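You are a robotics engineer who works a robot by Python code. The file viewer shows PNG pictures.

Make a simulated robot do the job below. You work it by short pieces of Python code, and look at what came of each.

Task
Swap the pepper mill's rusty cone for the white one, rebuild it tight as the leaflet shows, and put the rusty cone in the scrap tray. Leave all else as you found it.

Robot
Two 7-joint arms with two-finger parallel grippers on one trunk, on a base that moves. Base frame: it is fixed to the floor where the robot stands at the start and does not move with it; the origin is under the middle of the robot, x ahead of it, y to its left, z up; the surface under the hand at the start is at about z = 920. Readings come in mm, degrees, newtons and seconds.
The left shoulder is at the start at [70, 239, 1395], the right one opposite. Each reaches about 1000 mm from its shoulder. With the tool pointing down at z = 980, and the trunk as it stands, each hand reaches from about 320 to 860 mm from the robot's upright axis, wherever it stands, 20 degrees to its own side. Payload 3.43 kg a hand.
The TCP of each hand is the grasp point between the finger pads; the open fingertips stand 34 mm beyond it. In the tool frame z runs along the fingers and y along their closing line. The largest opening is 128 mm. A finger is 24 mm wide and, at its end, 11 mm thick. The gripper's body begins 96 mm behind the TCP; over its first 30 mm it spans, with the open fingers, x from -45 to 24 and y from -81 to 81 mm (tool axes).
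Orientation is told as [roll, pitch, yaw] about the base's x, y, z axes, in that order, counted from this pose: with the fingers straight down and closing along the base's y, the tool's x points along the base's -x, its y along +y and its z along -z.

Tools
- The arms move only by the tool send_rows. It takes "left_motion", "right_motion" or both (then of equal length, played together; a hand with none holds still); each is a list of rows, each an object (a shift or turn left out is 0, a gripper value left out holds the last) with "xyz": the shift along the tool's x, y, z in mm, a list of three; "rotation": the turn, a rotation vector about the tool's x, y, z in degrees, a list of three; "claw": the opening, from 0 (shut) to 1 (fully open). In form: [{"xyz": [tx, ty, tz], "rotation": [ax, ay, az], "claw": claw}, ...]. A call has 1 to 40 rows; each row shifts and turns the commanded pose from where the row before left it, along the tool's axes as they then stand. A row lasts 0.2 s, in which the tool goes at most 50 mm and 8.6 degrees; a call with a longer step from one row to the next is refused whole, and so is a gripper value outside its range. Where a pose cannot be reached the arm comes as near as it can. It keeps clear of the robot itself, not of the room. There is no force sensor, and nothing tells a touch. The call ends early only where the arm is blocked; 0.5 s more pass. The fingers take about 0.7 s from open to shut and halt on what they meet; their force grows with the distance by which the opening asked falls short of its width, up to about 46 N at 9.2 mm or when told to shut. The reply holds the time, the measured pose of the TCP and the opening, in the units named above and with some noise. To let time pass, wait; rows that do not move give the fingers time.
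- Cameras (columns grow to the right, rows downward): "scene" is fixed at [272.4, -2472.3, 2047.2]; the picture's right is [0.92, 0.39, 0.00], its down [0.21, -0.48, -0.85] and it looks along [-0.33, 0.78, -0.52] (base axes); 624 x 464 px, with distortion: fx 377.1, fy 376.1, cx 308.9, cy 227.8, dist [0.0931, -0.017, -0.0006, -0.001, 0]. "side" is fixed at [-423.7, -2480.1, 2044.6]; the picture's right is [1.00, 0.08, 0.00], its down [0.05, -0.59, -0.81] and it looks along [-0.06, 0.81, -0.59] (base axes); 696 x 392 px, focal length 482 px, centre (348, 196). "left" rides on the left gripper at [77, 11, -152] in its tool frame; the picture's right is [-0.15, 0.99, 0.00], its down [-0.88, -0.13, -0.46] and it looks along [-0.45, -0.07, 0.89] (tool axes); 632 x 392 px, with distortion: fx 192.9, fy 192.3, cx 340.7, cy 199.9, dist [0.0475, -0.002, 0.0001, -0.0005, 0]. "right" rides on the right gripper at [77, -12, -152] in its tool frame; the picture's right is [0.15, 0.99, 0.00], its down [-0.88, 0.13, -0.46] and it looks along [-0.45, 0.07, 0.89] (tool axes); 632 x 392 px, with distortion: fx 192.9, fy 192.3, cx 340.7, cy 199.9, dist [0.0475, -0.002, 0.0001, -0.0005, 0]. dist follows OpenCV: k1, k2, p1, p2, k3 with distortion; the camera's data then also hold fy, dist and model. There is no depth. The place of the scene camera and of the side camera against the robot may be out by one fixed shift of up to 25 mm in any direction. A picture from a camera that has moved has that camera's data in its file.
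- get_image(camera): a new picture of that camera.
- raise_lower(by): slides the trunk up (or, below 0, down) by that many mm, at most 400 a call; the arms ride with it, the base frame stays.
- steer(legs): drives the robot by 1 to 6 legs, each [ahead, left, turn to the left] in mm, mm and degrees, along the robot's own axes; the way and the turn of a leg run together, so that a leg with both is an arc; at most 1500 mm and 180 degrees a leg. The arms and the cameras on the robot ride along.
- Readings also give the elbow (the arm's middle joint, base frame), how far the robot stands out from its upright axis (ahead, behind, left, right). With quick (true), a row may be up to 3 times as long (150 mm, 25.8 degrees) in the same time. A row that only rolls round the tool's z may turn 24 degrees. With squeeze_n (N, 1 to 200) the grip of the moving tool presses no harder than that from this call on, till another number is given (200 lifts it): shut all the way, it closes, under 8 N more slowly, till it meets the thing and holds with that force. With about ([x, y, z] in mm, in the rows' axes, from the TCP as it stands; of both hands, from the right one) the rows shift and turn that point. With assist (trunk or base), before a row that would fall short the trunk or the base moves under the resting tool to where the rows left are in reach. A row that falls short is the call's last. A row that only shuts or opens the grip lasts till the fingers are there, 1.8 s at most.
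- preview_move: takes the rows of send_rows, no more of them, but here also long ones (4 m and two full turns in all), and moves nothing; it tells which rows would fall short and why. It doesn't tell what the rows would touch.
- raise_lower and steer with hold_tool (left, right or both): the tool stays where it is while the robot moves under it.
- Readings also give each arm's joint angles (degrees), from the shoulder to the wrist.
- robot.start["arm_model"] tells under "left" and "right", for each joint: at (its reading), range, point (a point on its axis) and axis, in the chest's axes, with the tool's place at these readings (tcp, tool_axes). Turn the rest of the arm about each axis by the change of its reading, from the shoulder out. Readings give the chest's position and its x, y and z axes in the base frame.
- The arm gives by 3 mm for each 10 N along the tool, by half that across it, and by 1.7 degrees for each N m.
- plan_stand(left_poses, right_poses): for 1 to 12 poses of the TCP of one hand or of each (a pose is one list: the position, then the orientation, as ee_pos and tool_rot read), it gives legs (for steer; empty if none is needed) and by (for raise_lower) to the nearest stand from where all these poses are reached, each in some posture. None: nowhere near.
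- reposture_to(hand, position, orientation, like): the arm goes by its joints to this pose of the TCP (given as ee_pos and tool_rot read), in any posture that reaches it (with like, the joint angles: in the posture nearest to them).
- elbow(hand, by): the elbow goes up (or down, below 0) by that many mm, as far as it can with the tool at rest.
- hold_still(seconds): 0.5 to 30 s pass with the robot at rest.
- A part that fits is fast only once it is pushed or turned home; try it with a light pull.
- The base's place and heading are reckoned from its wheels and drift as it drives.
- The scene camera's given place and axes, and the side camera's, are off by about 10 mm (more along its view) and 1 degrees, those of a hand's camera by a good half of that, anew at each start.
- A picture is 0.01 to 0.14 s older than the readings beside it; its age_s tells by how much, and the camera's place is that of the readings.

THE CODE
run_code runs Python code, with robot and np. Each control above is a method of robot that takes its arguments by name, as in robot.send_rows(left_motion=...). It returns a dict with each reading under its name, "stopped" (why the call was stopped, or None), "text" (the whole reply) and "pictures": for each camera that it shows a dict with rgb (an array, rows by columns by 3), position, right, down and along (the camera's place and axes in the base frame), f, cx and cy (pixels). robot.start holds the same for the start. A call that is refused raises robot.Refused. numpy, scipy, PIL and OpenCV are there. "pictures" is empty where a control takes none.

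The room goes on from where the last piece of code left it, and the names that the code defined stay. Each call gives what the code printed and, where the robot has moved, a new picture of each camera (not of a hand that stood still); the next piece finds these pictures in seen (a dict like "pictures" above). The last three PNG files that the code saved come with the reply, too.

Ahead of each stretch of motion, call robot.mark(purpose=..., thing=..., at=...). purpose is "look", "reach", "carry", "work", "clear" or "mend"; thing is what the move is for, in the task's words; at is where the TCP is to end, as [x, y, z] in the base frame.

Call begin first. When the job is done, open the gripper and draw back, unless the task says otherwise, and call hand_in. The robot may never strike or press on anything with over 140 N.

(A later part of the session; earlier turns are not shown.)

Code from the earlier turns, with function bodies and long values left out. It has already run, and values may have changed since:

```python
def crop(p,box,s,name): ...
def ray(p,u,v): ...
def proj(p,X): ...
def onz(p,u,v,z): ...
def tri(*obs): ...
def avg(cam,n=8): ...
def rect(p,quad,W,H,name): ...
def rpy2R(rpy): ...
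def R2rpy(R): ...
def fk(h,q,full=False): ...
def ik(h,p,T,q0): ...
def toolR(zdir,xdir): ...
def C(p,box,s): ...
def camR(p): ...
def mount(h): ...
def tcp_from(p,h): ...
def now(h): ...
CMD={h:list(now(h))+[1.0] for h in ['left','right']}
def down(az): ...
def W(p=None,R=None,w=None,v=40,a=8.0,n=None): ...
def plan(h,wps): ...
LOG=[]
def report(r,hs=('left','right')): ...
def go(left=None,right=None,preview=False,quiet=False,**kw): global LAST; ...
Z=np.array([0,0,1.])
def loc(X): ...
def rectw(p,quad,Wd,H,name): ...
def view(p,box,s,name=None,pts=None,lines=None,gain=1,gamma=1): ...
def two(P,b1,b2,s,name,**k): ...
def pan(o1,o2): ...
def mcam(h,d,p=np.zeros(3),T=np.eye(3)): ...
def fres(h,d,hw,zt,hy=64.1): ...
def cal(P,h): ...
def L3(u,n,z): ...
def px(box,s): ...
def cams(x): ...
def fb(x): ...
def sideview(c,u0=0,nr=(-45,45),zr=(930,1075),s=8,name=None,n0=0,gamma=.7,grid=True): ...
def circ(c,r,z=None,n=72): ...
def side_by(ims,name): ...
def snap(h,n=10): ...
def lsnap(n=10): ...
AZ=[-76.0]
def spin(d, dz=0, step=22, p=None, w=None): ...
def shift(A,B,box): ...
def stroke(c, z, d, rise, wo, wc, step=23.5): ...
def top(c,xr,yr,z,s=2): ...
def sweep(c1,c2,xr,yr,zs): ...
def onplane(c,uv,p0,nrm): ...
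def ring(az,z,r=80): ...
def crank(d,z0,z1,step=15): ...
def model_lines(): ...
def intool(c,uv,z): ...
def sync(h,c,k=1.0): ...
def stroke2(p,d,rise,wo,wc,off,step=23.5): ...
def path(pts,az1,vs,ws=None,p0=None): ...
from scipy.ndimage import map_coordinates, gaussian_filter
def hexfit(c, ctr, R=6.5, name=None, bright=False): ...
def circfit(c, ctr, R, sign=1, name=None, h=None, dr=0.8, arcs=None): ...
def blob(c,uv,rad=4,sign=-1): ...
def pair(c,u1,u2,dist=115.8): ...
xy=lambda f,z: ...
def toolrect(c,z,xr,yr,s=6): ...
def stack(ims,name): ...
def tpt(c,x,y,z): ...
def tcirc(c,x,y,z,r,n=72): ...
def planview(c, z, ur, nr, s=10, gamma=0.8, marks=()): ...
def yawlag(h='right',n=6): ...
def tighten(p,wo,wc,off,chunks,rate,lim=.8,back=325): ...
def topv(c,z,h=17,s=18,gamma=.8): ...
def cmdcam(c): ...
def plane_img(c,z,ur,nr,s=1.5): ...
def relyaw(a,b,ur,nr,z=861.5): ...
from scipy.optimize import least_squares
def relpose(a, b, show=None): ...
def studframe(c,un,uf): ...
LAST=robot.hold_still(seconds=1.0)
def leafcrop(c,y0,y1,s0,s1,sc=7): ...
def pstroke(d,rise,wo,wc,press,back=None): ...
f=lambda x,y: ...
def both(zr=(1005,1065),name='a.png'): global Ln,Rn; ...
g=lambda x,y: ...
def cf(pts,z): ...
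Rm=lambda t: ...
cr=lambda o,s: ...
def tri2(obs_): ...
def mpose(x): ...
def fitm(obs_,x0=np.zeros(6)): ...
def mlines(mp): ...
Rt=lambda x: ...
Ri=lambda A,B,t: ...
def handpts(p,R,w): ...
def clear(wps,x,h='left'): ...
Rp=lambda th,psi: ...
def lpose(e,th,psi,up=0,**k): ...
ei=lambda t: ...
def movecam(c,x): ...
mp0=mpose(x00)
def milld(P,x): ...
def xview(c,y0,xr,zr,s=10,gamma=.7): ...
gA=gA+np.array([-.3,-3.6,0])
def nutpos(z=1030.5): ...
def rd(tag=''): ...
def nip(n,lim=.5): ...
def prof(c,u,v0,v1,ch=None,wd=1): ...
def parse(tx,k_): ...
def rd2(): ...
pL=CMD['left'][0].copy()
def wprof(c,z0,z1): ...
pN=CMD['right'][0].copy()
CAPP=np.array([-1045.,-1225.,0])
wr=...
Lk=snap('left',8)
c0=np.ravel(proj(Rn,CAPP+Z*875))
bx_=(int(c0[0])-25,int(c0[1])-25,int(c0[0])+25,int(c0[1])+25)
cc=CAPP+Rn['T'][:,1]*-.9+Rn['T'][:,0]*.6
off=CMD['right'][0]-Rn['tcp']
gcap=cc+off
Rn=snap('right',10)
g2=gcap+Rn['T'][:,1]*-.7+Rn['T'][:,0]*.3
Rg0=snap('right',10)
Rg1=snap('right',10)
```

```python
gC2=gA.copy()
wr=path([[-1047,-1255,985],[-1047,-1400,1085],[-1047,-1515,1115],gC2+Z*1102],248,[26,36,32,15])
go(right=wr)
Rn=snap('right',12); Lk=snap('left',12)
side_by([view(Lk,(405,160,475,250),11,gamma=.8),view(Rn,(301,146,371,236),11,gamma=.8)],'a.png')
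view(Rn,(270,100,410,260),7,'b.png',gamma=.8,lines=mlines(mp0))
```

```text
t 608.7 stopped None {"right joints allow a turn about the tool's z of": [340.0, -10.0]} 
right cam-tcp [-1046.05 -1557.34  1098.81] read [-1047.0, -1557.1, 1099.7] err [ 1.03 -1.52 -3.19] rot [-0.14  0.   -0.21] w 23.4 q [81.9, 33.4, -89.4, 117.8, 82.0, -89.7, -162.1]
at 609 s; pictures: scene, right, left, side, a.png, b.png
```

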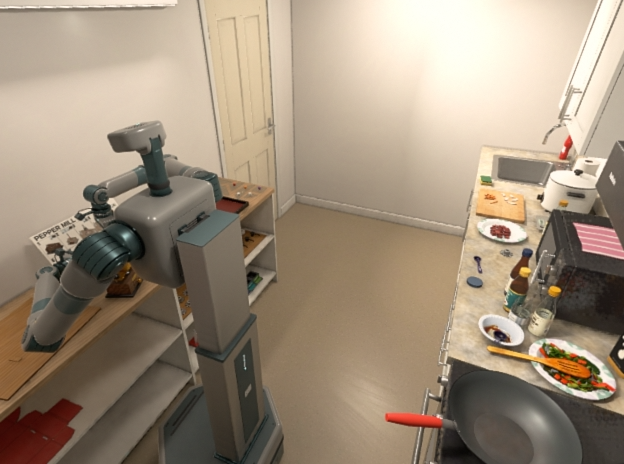

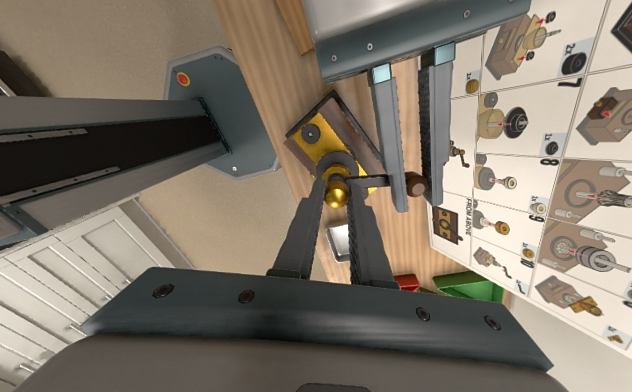

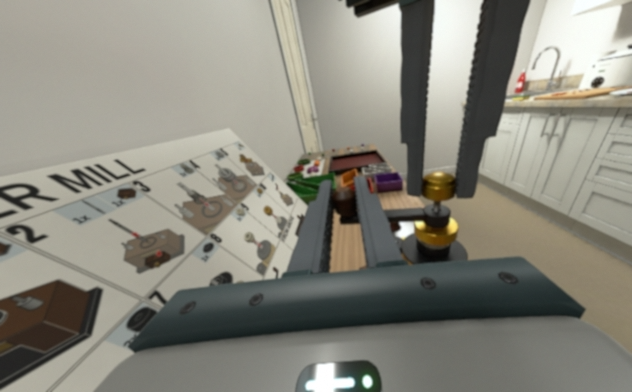

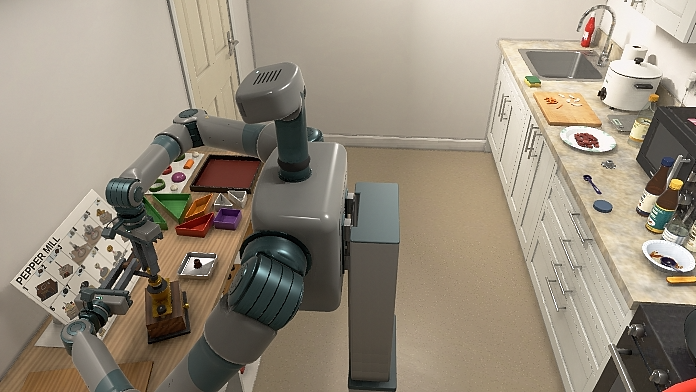

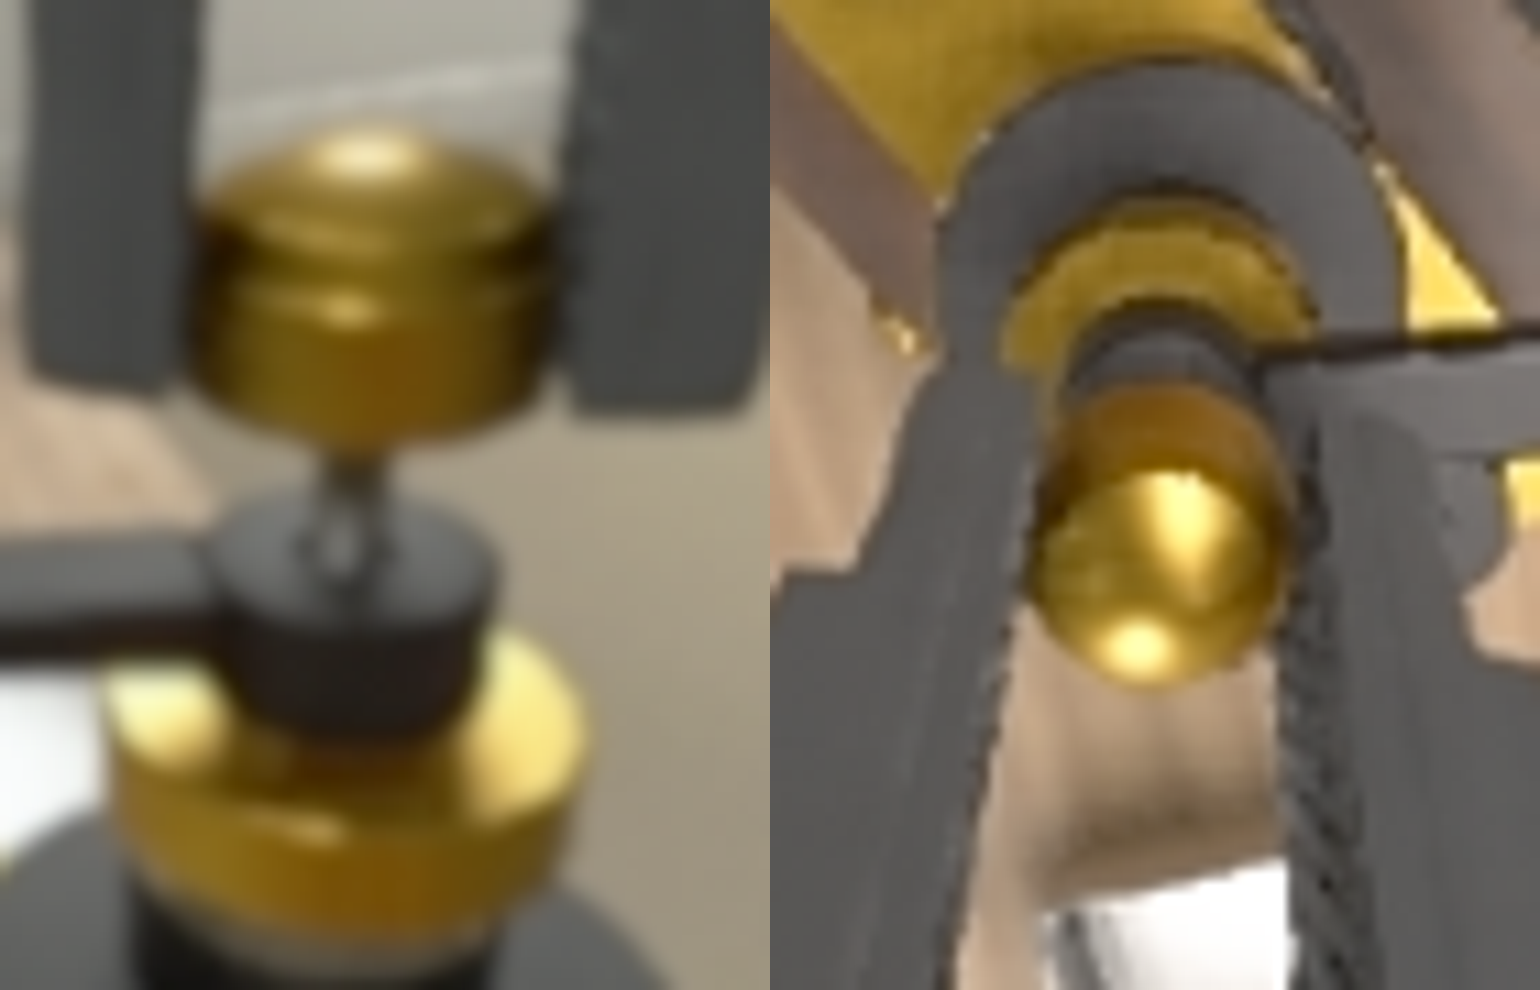

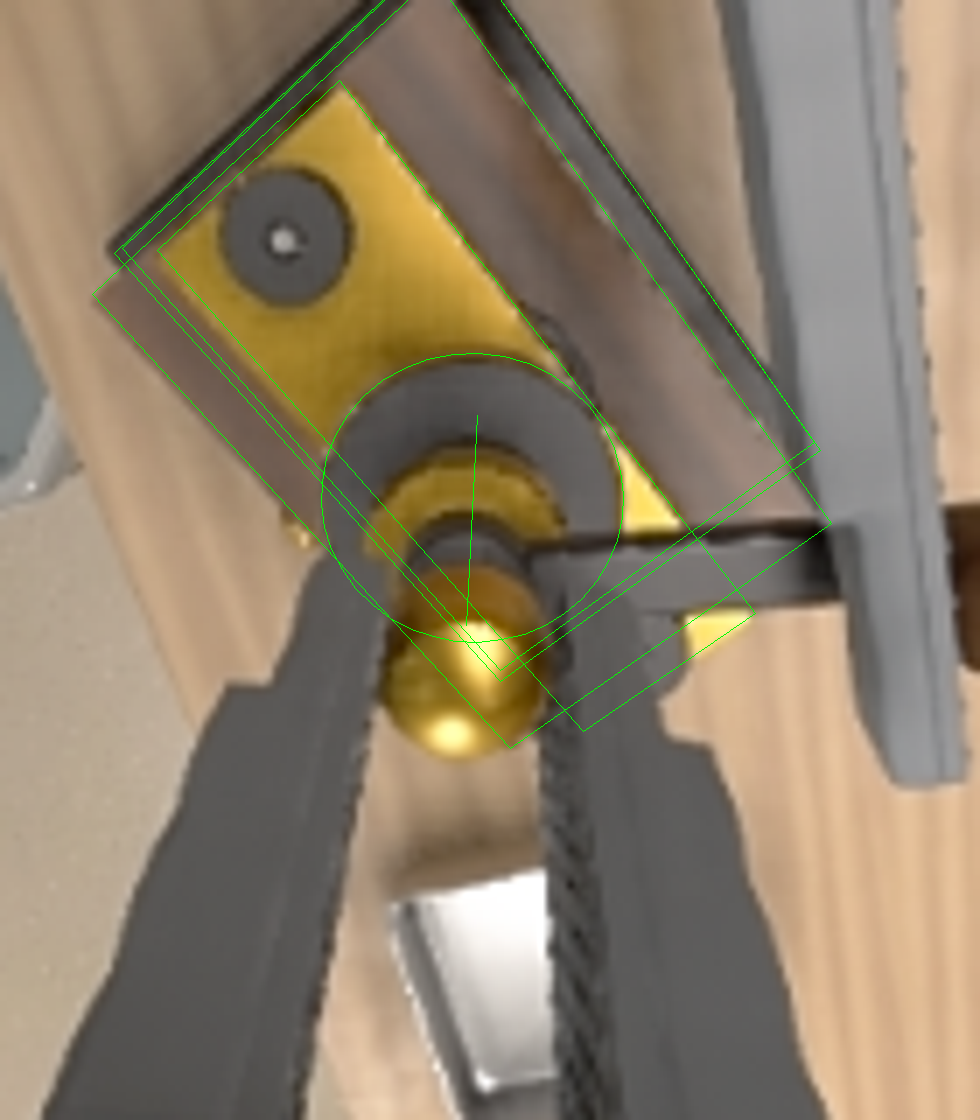

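```python
fl_=cr((405,160),11); fr0=cr((301,146),11); fr_=lambda x,y:fr0(x-770,y)
def rim3(obs_,x0,r=None):
    def res(x):
        out=[]
        for c,pts in obs_:
            for uv in pts:
                X=onz(c,*uv,x[2]); out.append(np.hypot(*(X-x[:3])[:2])-(x[3] if r is None else r))
        return out
    s=least_squares(res,x0); return s.x,np.round(np.abs(s.fun).max(),2)
def snapedge(c,uv,ctr,rng=1.3):
    d=np.array(uv)-np.ravel(proj(c,ctr)); d/=np.linalg.norm(d); ts=np.arange(-rng-1,rng+1.01,.1); n=np.array([-d[1],d[0]])
    im=gaussian_filter(c['rgb'].astype(float),(.5,.5,0))
    P=np.mean([[map_coordinates(im[...,k],(uv+ts[:,None]*d+s_*n)[:,::-1].T,order=3) for k in range(3)] for s_ in (-1,0,1)],0)
    G=np.linalg.norm(np.gradient(P,axis=1),axis=0); G[abs(ts)>rng]=0
    return uv+d*ts[np.argmax(G)]
rims={'cap':([(1165,385),(1110,398),(1075,425),(1225,403),(1255,432)],[(368,455),(280,445),(215,412),(460,445),(525,415)],[-1047,-1556,1064,11.8]),
'hubtop':([(1165,328),(1110,345),(1220,348),(1085,372),(1243,372)],[(350,622),(250,600),(270,495),(430,500),(497,560),(450,610),(470,525)],[-1047,-1556,1043.5,10.5]),
'nut':([(1165,225),(1085,245),(1245,248),(1025,300),(1305,305),(1005,345)],[(340,832),(200,795),(110,700),(480,825),(585,730),(555,665)],[-1047,-1556,1030.5,17.3])}
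FIT={}
for nm,(pr_,pl_,x0) in rims.items():
    for sn in (0,1):
        ob=[(Rn,[snapedge(Rn,fr_(*p_),np.array(x0[:3])) if sn else fr_(*p_) for p_ in pr_]),(Lk,[snapedge(Lk,fl_(*p_),np.array(x0[:3])) if sn else fl_(*p_) for p_ in pl_])]
        x,e=rim3(ob,np.array(x0,float)); FIT[nm,sn]=x; print(nm,sn,x,e,'tool',Rn['T'].T@(x[:3]-Rn['tcp']))
        for c,pts in ob:
            s=least_squares(lambda y:[np.hypot(*(onz(c,*uv,x[2])[:2]-y))-x[3] for uv in pts],x[:2]); print('      ',c['h'],(Rn['T'].T@(np.r_[s.x,x[2]]-Rn['tcp']))[:2])
print('stud tip ray (t=602) on z 1055',Rn['T'].T@(onz(Lk,436.75,199.1,1055)-Rn['tcp']))
```

```text
cap 0 [-1046.08 -1555.39  1060.33    11.19] 0.39 tool [-1.95  0.31 38.93]
       right [-1.95  0.06]
       left [-1.96  0.51]
cap 1 [-1045.94 -1555.07  1061.06    12.25] 0.36 tool [-2.3   0.31 38.19]
       right [-2.31 -0.02]
       left [-2.32  0.57]
hubtop 0 [-1046.14 -1556.24  1045.97    10.52] 0.63 tool [-1.18  0.06 53.28]
       right [-1.18 -0.21]
       left [-1.2   0.22]
hubtop 1 [-1045.38 -1554.97  1044.98    11.14] 0.87 tool [-2.64 -0.16 54.27]
       right [-2.63 -0.88]
       left [-2.72  0.21]
nut 0 [-1045.37 -1555.09  1030.58    17.85] 0.44 tool [-2.57 -0.2  68.67]
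       right [-2.57 -0.26]
       left [-2.58 -0.15]
nut 1 [-1045.57 -1556.14  1031.54    17.38] 1.3 tool [-1.52 -0.41 67.71]
       right [-1.51 -0.47]
       left [-1.55 -0.35]
stud tip ray (t=602) on z 1055 [-4.05  0.21 44.25]
at 609 s; pictures: none, as the robot has not moved
```

```python
gC2=gC2+Rn['T'][:,1]*-.25; gC2[2]=0
z0=Rn['tcp'][2]
go(right=[W(gC2+Z*1098,v=4),W(gC2+Z*1093,v=1.7)])
Rn2=snap('right',12); Lk2=snap('left',12); print(z0,Rn2['tcp'],Lk2['tcp'],Lk['tcp'])
side_by([view(Lk2,(405,160,475,250),11,gamma=.8),view(Rn2,(301,146,371,236),11,gamma=.8)],'a.png')
```

```text
t 610.1 stopped None {"right joints allow a turn about the tool's z of": [340.0, -10.0]} 
right cam-tcp [-1046.46 -1557.48  1088.87] read [-1046.4, -1555.7, 1090.2] err [ 0.39 -1.56 -4.13] rot [-0.24  0.03 -0.42] w 23.4 q [81.1, 33.5, -89.8, 117.5, 81.0, -89.0, -162.4]
1099.2561524581076 [-1046.43 -1556.59  1089.53] [-1126.6  -1555.18  1063.13] [-1125.72 -1556.41  1063.32]
at 610 s; pictures: scene, right, left, side, a.png
```

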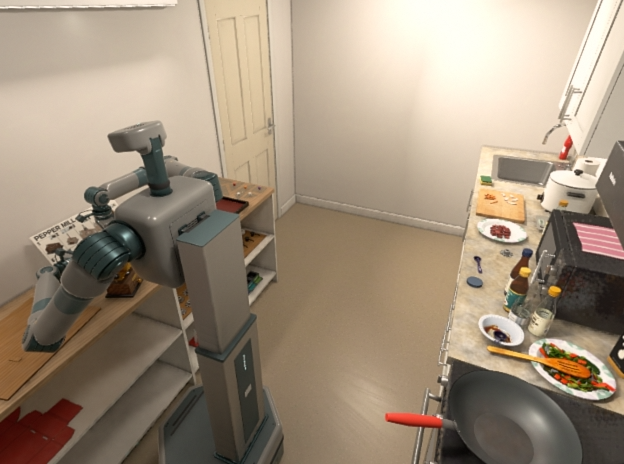

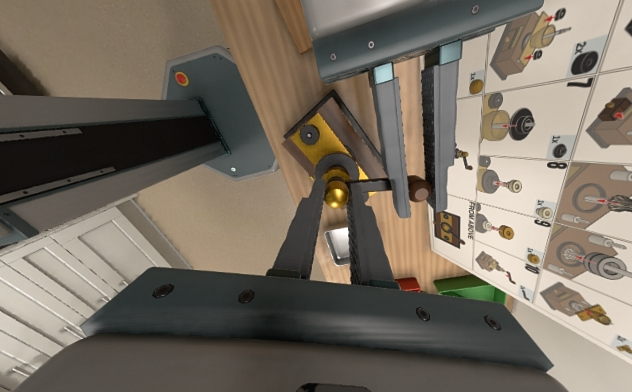

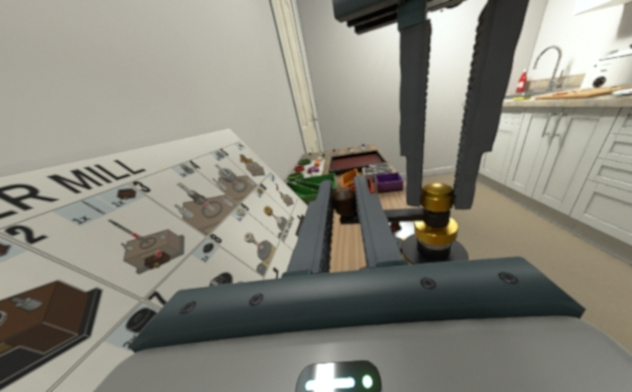

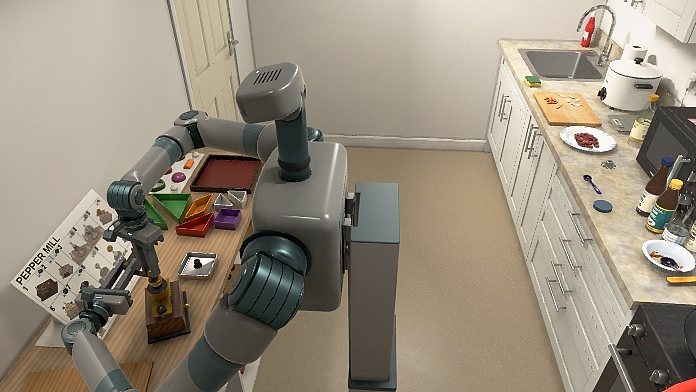

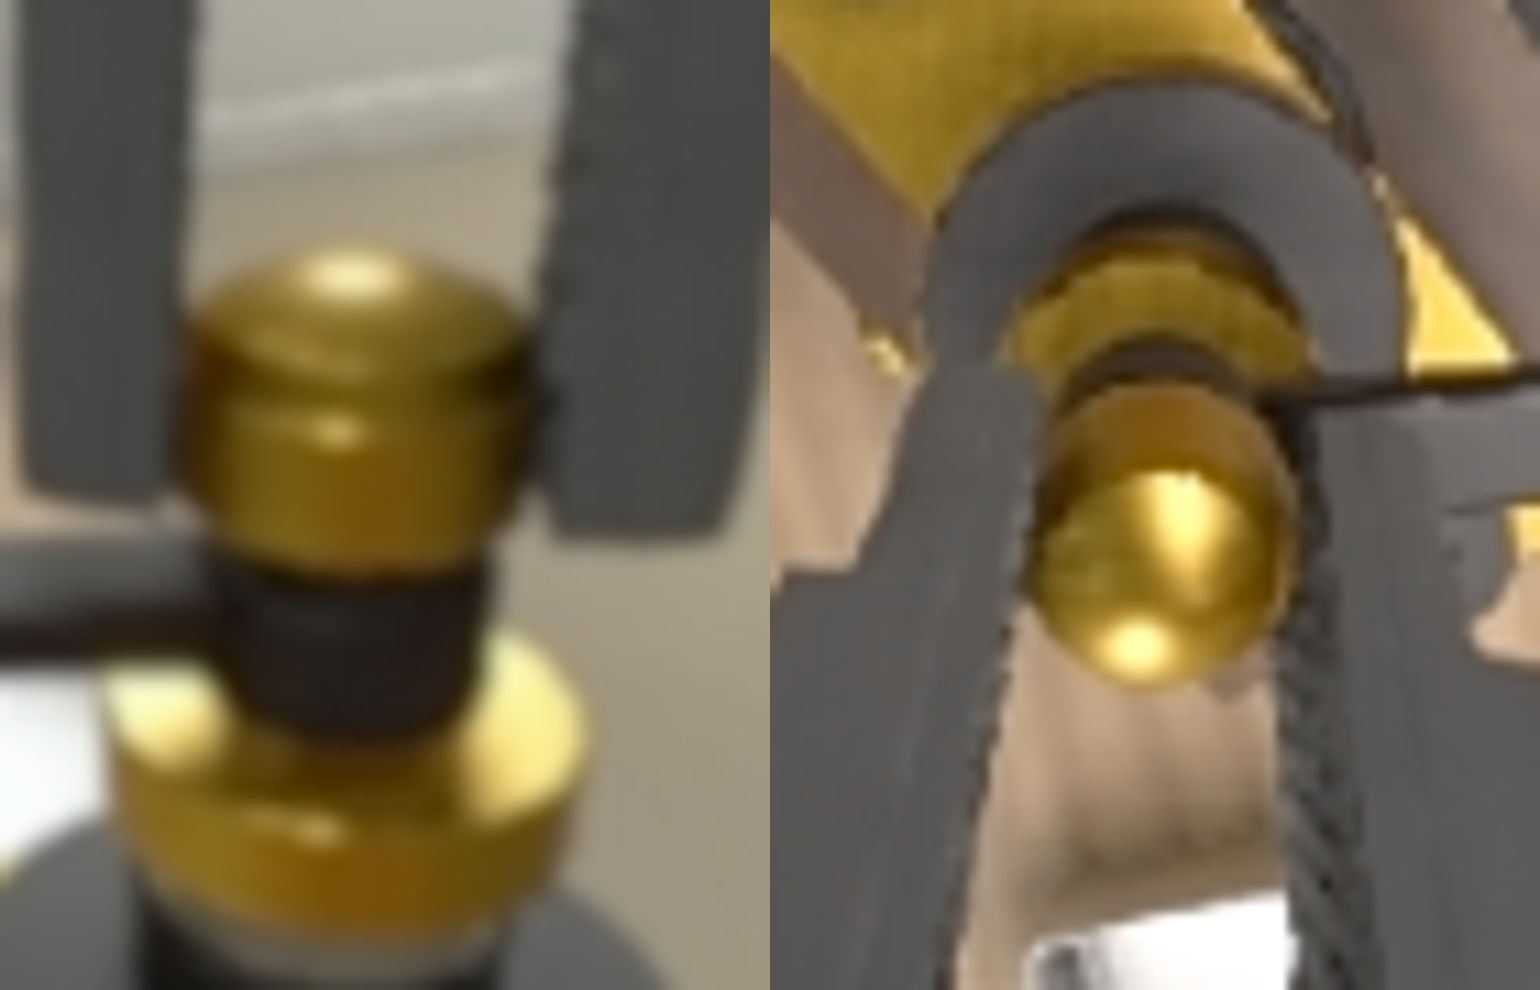

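```python
gX=np.array([-1046.6,-1554.9,0])
robot.mark(purpose="work",thing="cap nut",at=list(gX+Z*1084))
wp=[W(gC2+Z*1090.8,v=1.2),W(w=32),W(gX+Z*1088.2),W(w=10)]
go(right=wp,quiet=True); rd2(); Rs0,Ls0=snap('right',10),snap('left',10)
go(right=[W(gX+Z*1086.6)]+spin(-325,dz=-.7,p=gX+Z*1086.6,step=23.5),quiet=True); rd2()
Rs1,Ls1=snap('right',10),snap('left',10)
side_by([view(Ls0,(405,170,475,250),10,gamma=.7),view(Ls1,(405,170,475,250),10,gamma=.7)],'a.png')
side_by([view(c,(306,156,366,226),10,gamma=.8) for c in (Rs0,Rs1)],'b.png')
```

```text
248 lag -0.35 -0.2 w 23.6 Rerr [-0.1  0.3 -1.7] Lerr [ 0.1  0.3 -2.2] [-102.0, 89.8, 168.0] -162.6 611.8
-77 lag -0.01 0.1 w 23.3 Rerr [-0.3 -0.3 -0.1] Lerr [ 0.   0.3 -2.3] [-97.9, 89.8, 172.2] 157.3 615.5
at 615 s; pictures: scene, right, left, side, a.png, b.png
```

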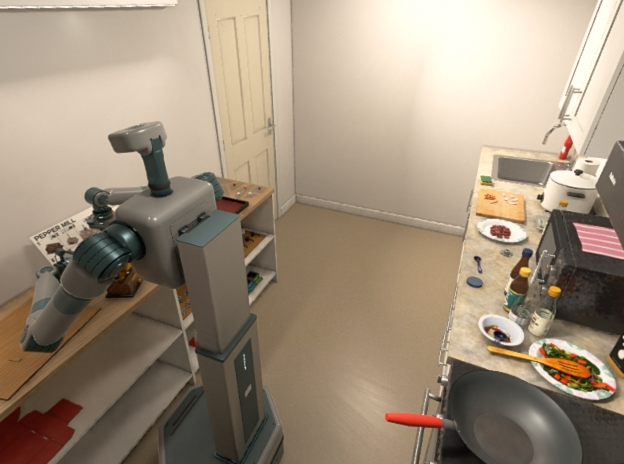

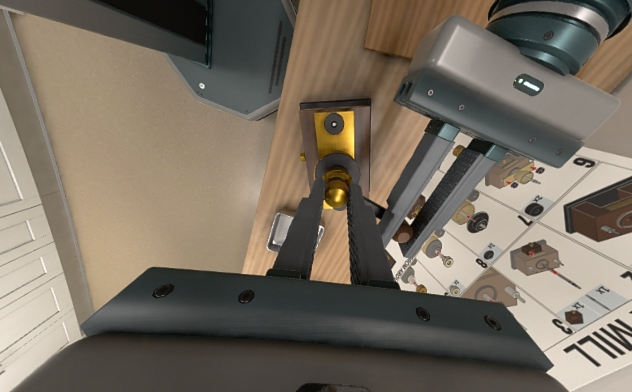

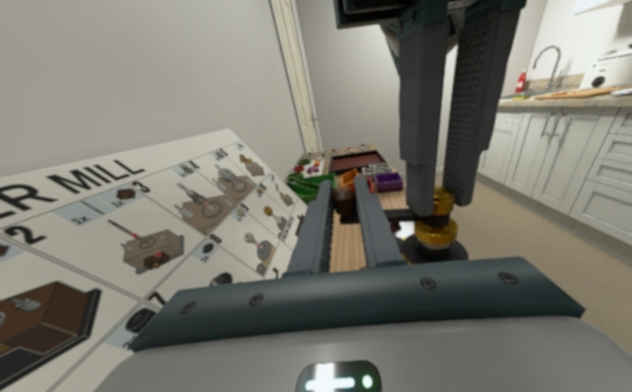

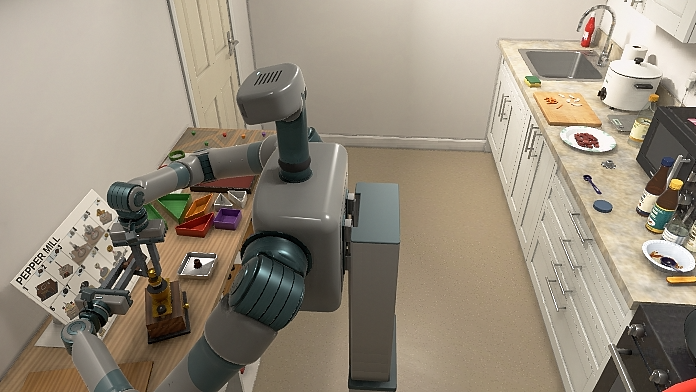

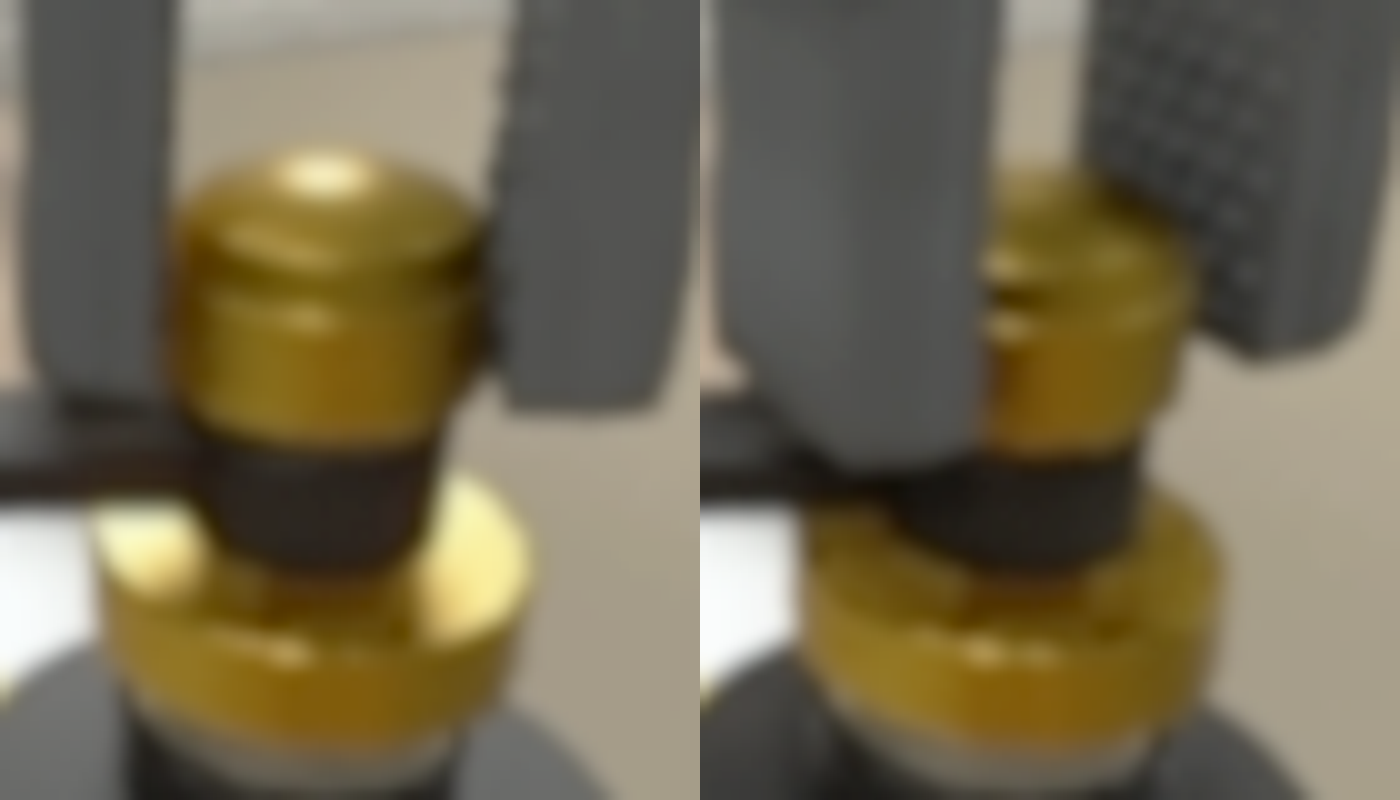

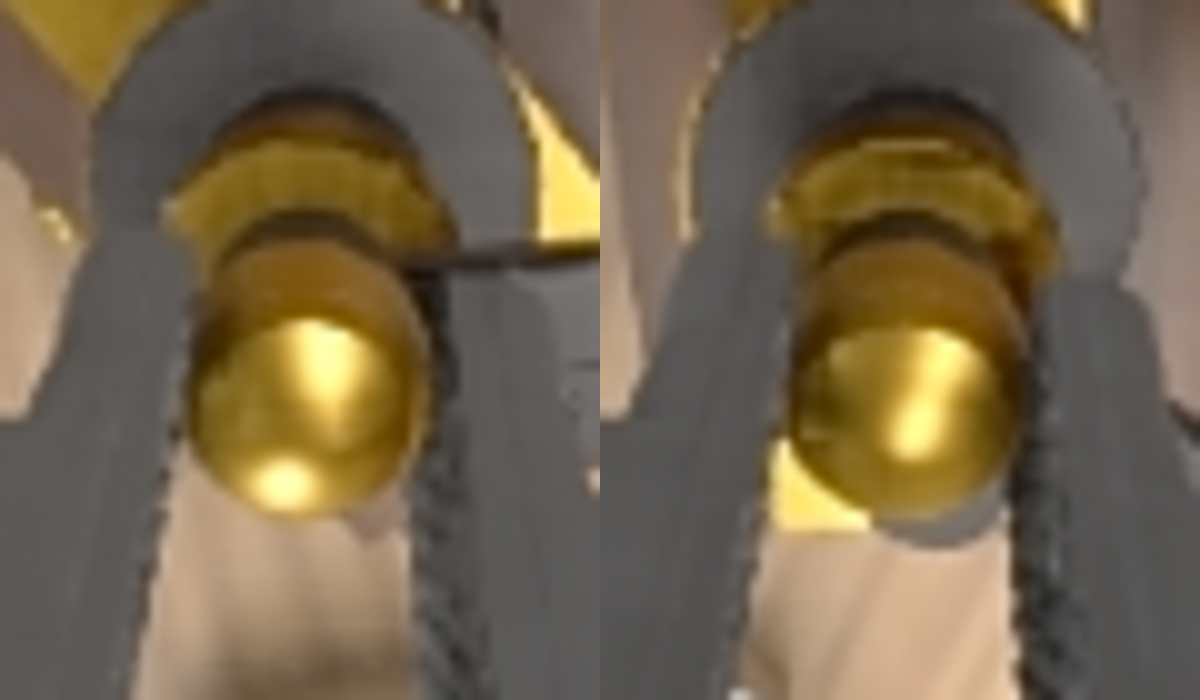

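```python
def gap(c,u=439.5):
    vs,P=prof(c,u,205,242,'y',2); P=np.array(P)
    i=int(np.argmin(P[8:22]))+8; lo=P[i]; hi=P[:8].max()
    j=i
    while P[j]<(hi+lo)/2: j-=1
    e1=vs[j]+(P[j]-(hi+lo)/2)/(P[j]-P[j+1])
    vs2,P2=prof(c,u,236,252,'y',2); h=P2[:7].max(); k=int(np.argmax(P2[:7]))
    while P2[k]>h/2: k+=1
    e2=vs2[k-1]+(P2[k-1]-h/2)/(P2[k-1]-P2[k])
    return round(e1,2),round(e2,2),round(e2-e1,2)
print(gap(Lk2),gap(Ls0),gap(Ls1))
go(right=pstroke(-325,-.7,32,10,1.5),quiet=True); rd2()
Rs2,Ls2=snap('right',10),snap('left',10); print(gap(Ls2),CMD['right'][0])
side_by([view(Ls1,(405,170,475,250),10,gamma=.7),view(Ls2,(405,170,475,250),10,gamma=.7)],'a.png')
```

```text
(np.float64(211.45), np.float64(245.29), np.float64(33.84)) (np.float64(213.71), np.float64(244.93), np.float64(31.23)) (np.float64(214.67), np.float64(244.97), np.float64(30.29))
-77 lag 0.13 0.3 w 23.9 Rerr [ 0.1 -0.5 -1.6] Lerr [ 0.1 -0.3 -2.5] [-72.3, 89.9, -162.5] 159.5 623.1
(np.float64(215.69), np.float64(244.81), np.float64(29.12)) [-1046.6 -1554.9  1085.2]
at 623 s; pictures: scene, left, side, a.png
```

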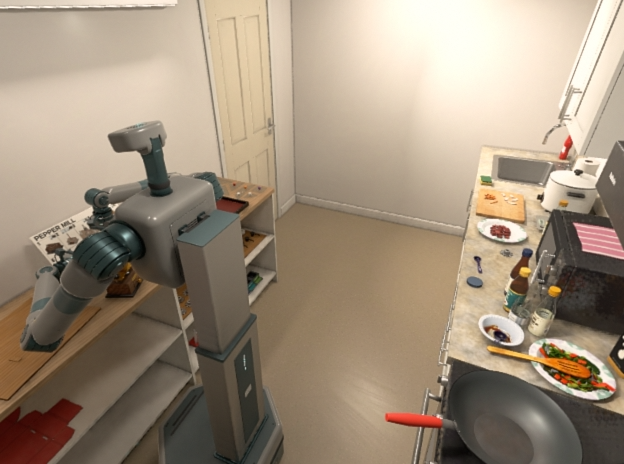

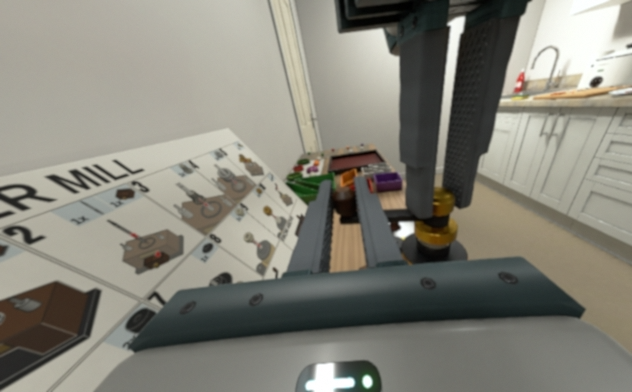

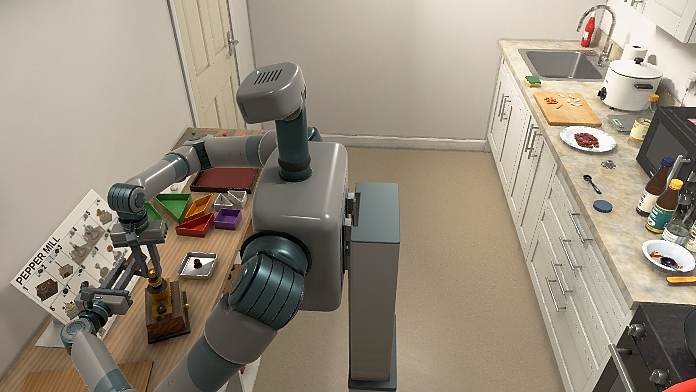

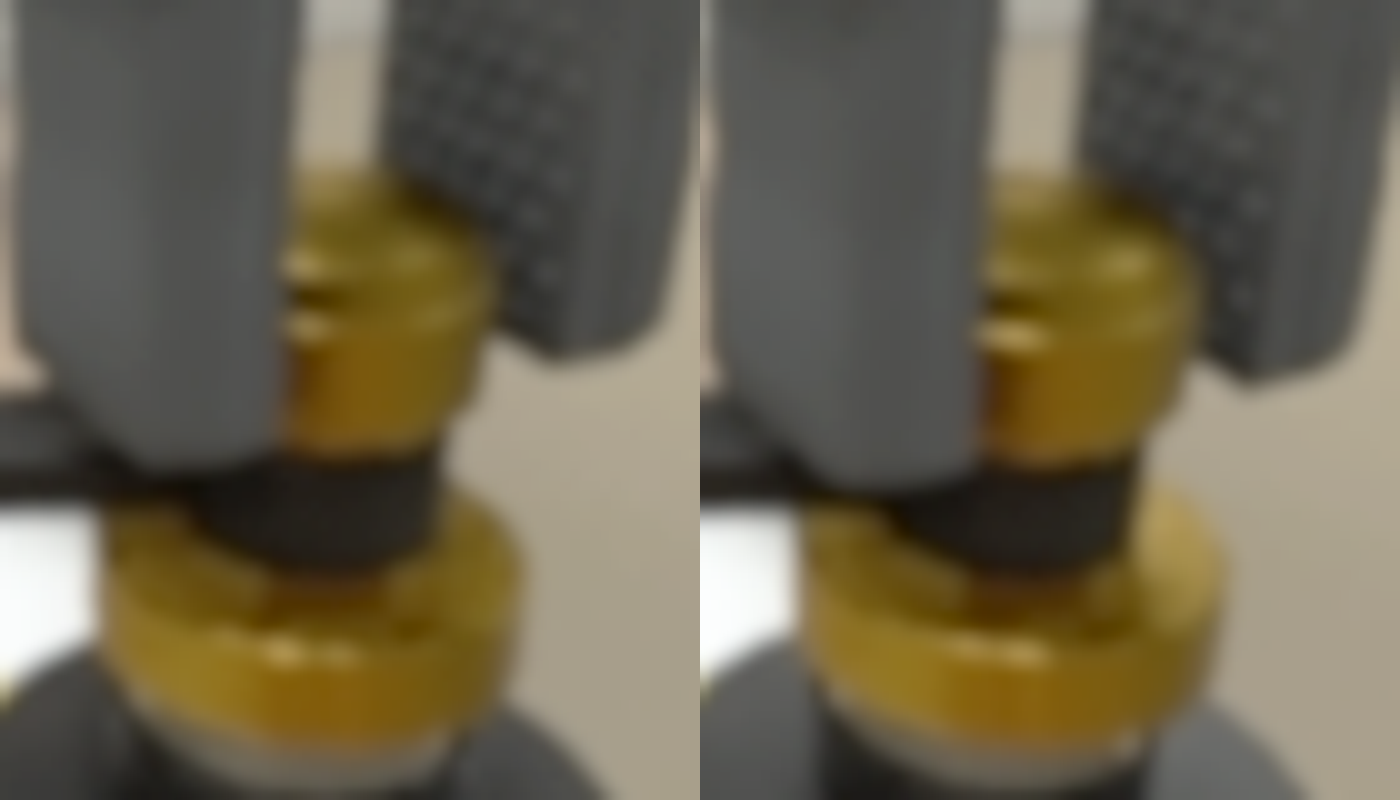

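```python
go(right=pstroke(-325,-.8,32,10,1.0),quiet=True); rd2()
Rs3,Ls3=snap('right',10),snap('left',10); print(gap(Ls3),CMD['right'][0])
side_by([view(Ls2,(405,170,475,250),10,gamma=.7),view(Ls3,(405,170,475,250),10,gamma=.7)],'a.png')
```

```text
-77 lag -0.35 -0.3 w 24.3 Rerr [ 0.3 -0.1 -3.2] Lerr [ 0.1  0.2 -2.3] [-81.9, 89.6, -171.9] 159.8 630.9
(np.float64(216.5), np.float64(244.76), np.float64(28.26)) [-1046.6 -1554.9  1084.4]
at 631 s; pictures: scene, left, side, a.png
```

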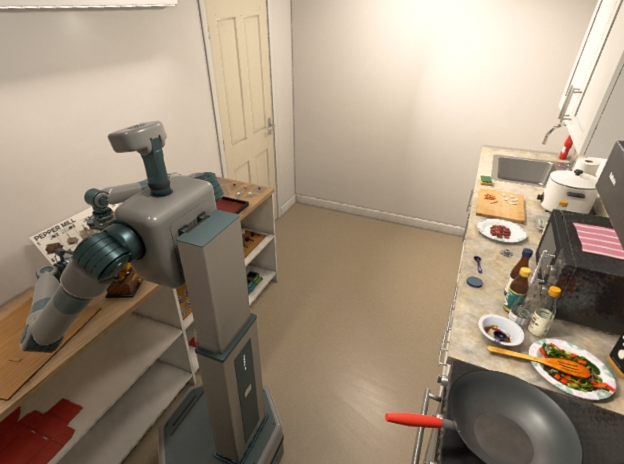

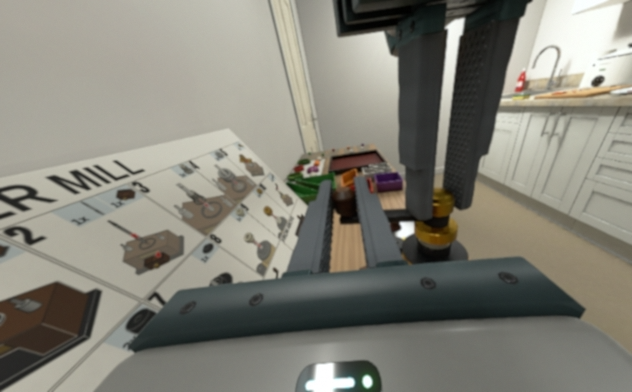

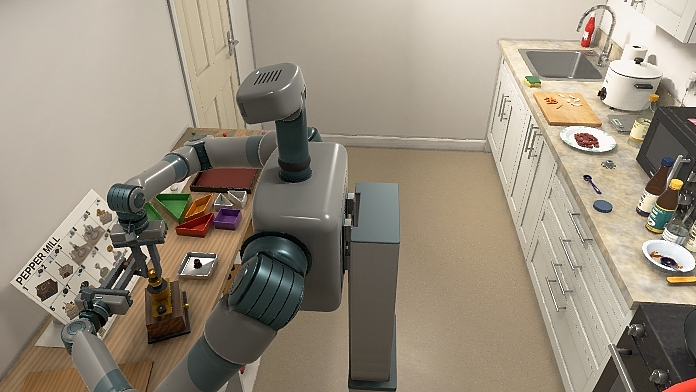

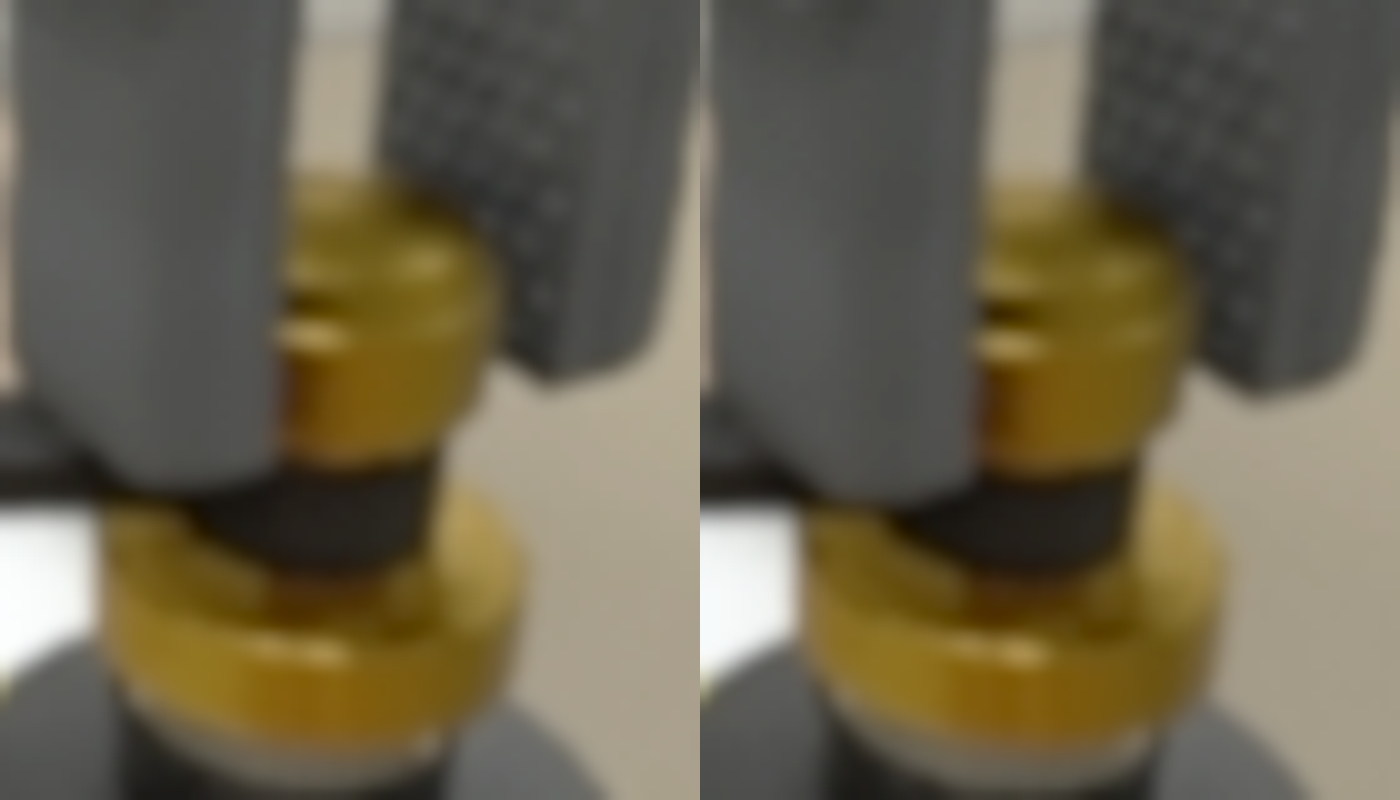

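```python
p=CMD['right'][0].copy()
wp=[W(p+Z*.6),W(w=32)]+spin(325,dz=0,p=p+Z*.6,step=23.5)+[W(w=10)]
go(right=wp,quiet=True); rd2(); La_=snap('left',10); print(gap(La_))
go(right=spin(-180,dz=-.9,p=p+Z*.6,step=18),quiet=True); rd2(); Lb_=snap('left',10); print(gap(Lb_))
side_by([view(c,(405,170,475,250),10,gamma=.7) for c in (La_,Lb_)],'a.png')
```

```text
248 lag -0.15 -0.2 w 24.8 Rerr [ 0.8 -0.4 -2.6] Lerr [-0.1  0.1 -2.5] [-81.4, 89.9, -171.5] -161.8 635.1
(np.float64(216.51), np.float64(244.79), np.float64(28.28))
68 lag 0.24 0.4 w 24.8 Rerr [ 1.  -0.4 -2.2] Lerr [ 0.2 -0.6 -1.1] [-71.4, 89.8, -161.6] 16.3 637.8
(np.float64(217.08), np.float64(244.81), np.float64(27.73))
at 638 s; pictures: scene, right, left, side, a.png
```

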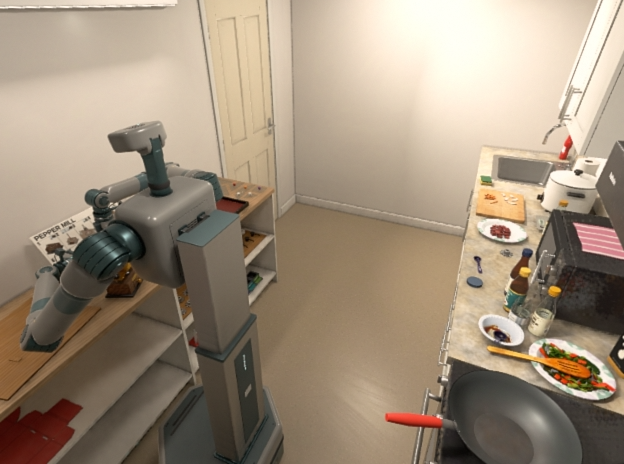

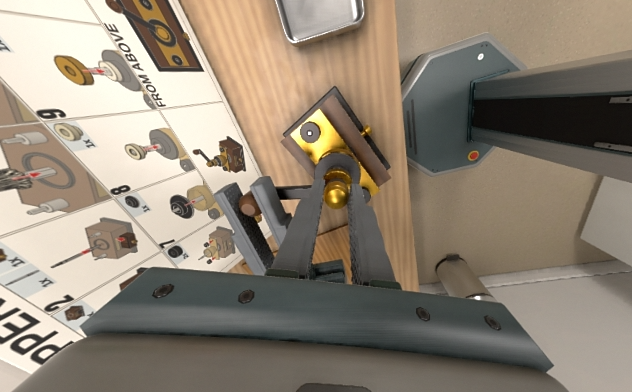

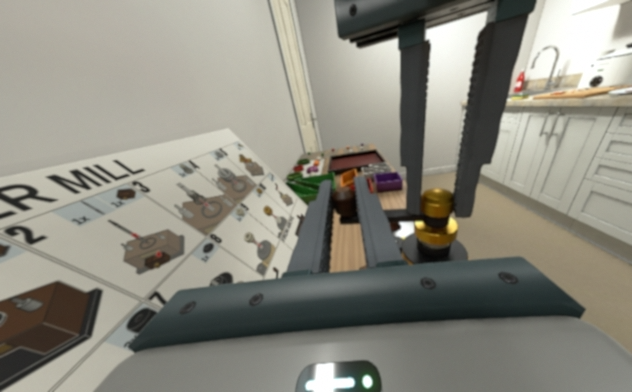

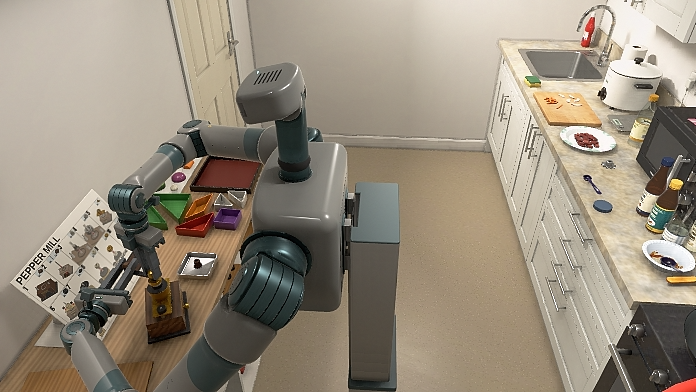

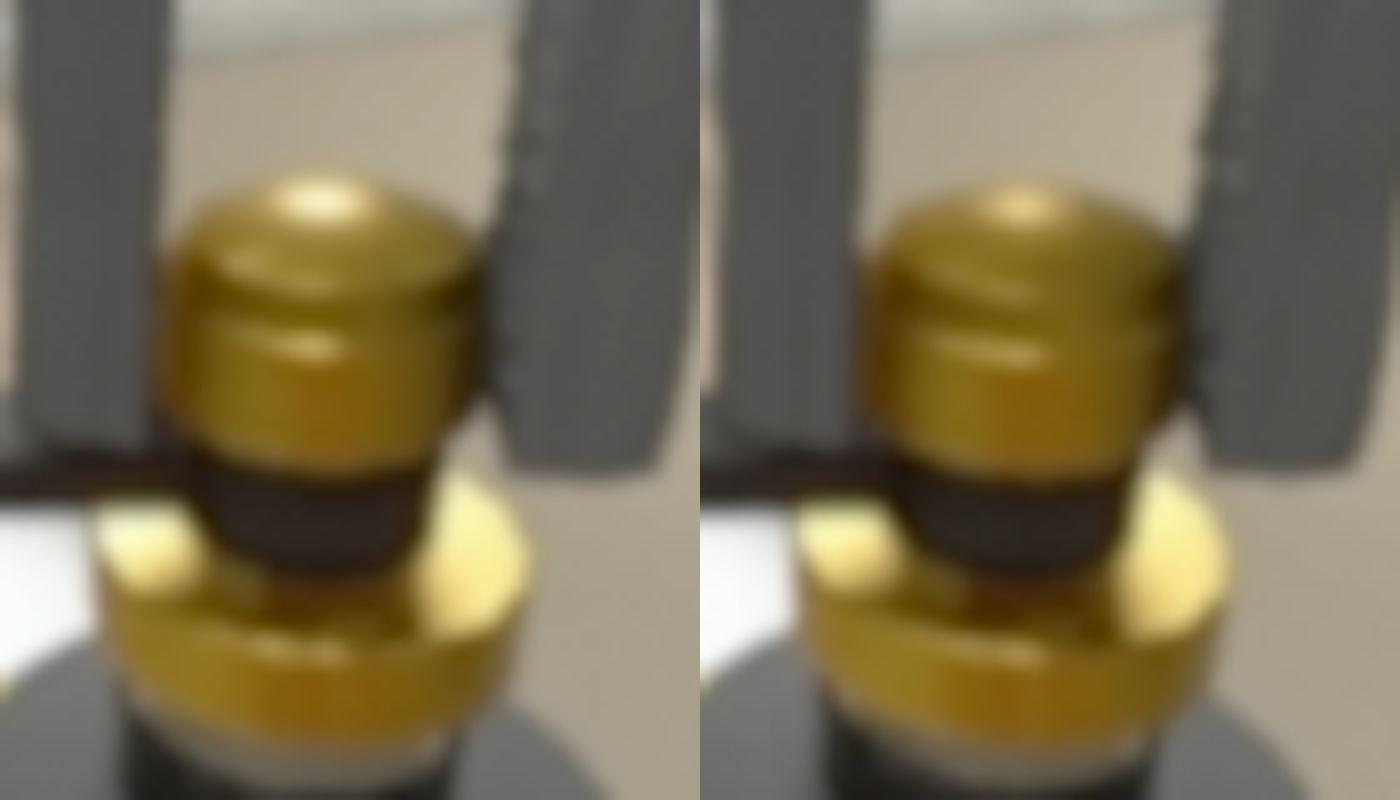

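```python
go(right=spin(-145,dz=-.4,step=16.2),quiet=True); rd2(); Lc_=snap('left',10); print(gap(Lc_))
side_by([view(c,(405,170,475,250),10,gamma=.7) for c in (Ls3,Lc_)],'a.png')
```

```text
-77 lag -0.1 0.0 w 24.8 Rerr [ 0.4 -0.1 -3.1] Lerr [ 0.1  0.3 -0.7] [-77.6, 89.8, -167.6] 159.4 640.2
(np.float64(217.05), np.float64(244.51), np.float64(27.46))
at 640 s; pictures: scene, right, left, side, a.png
```

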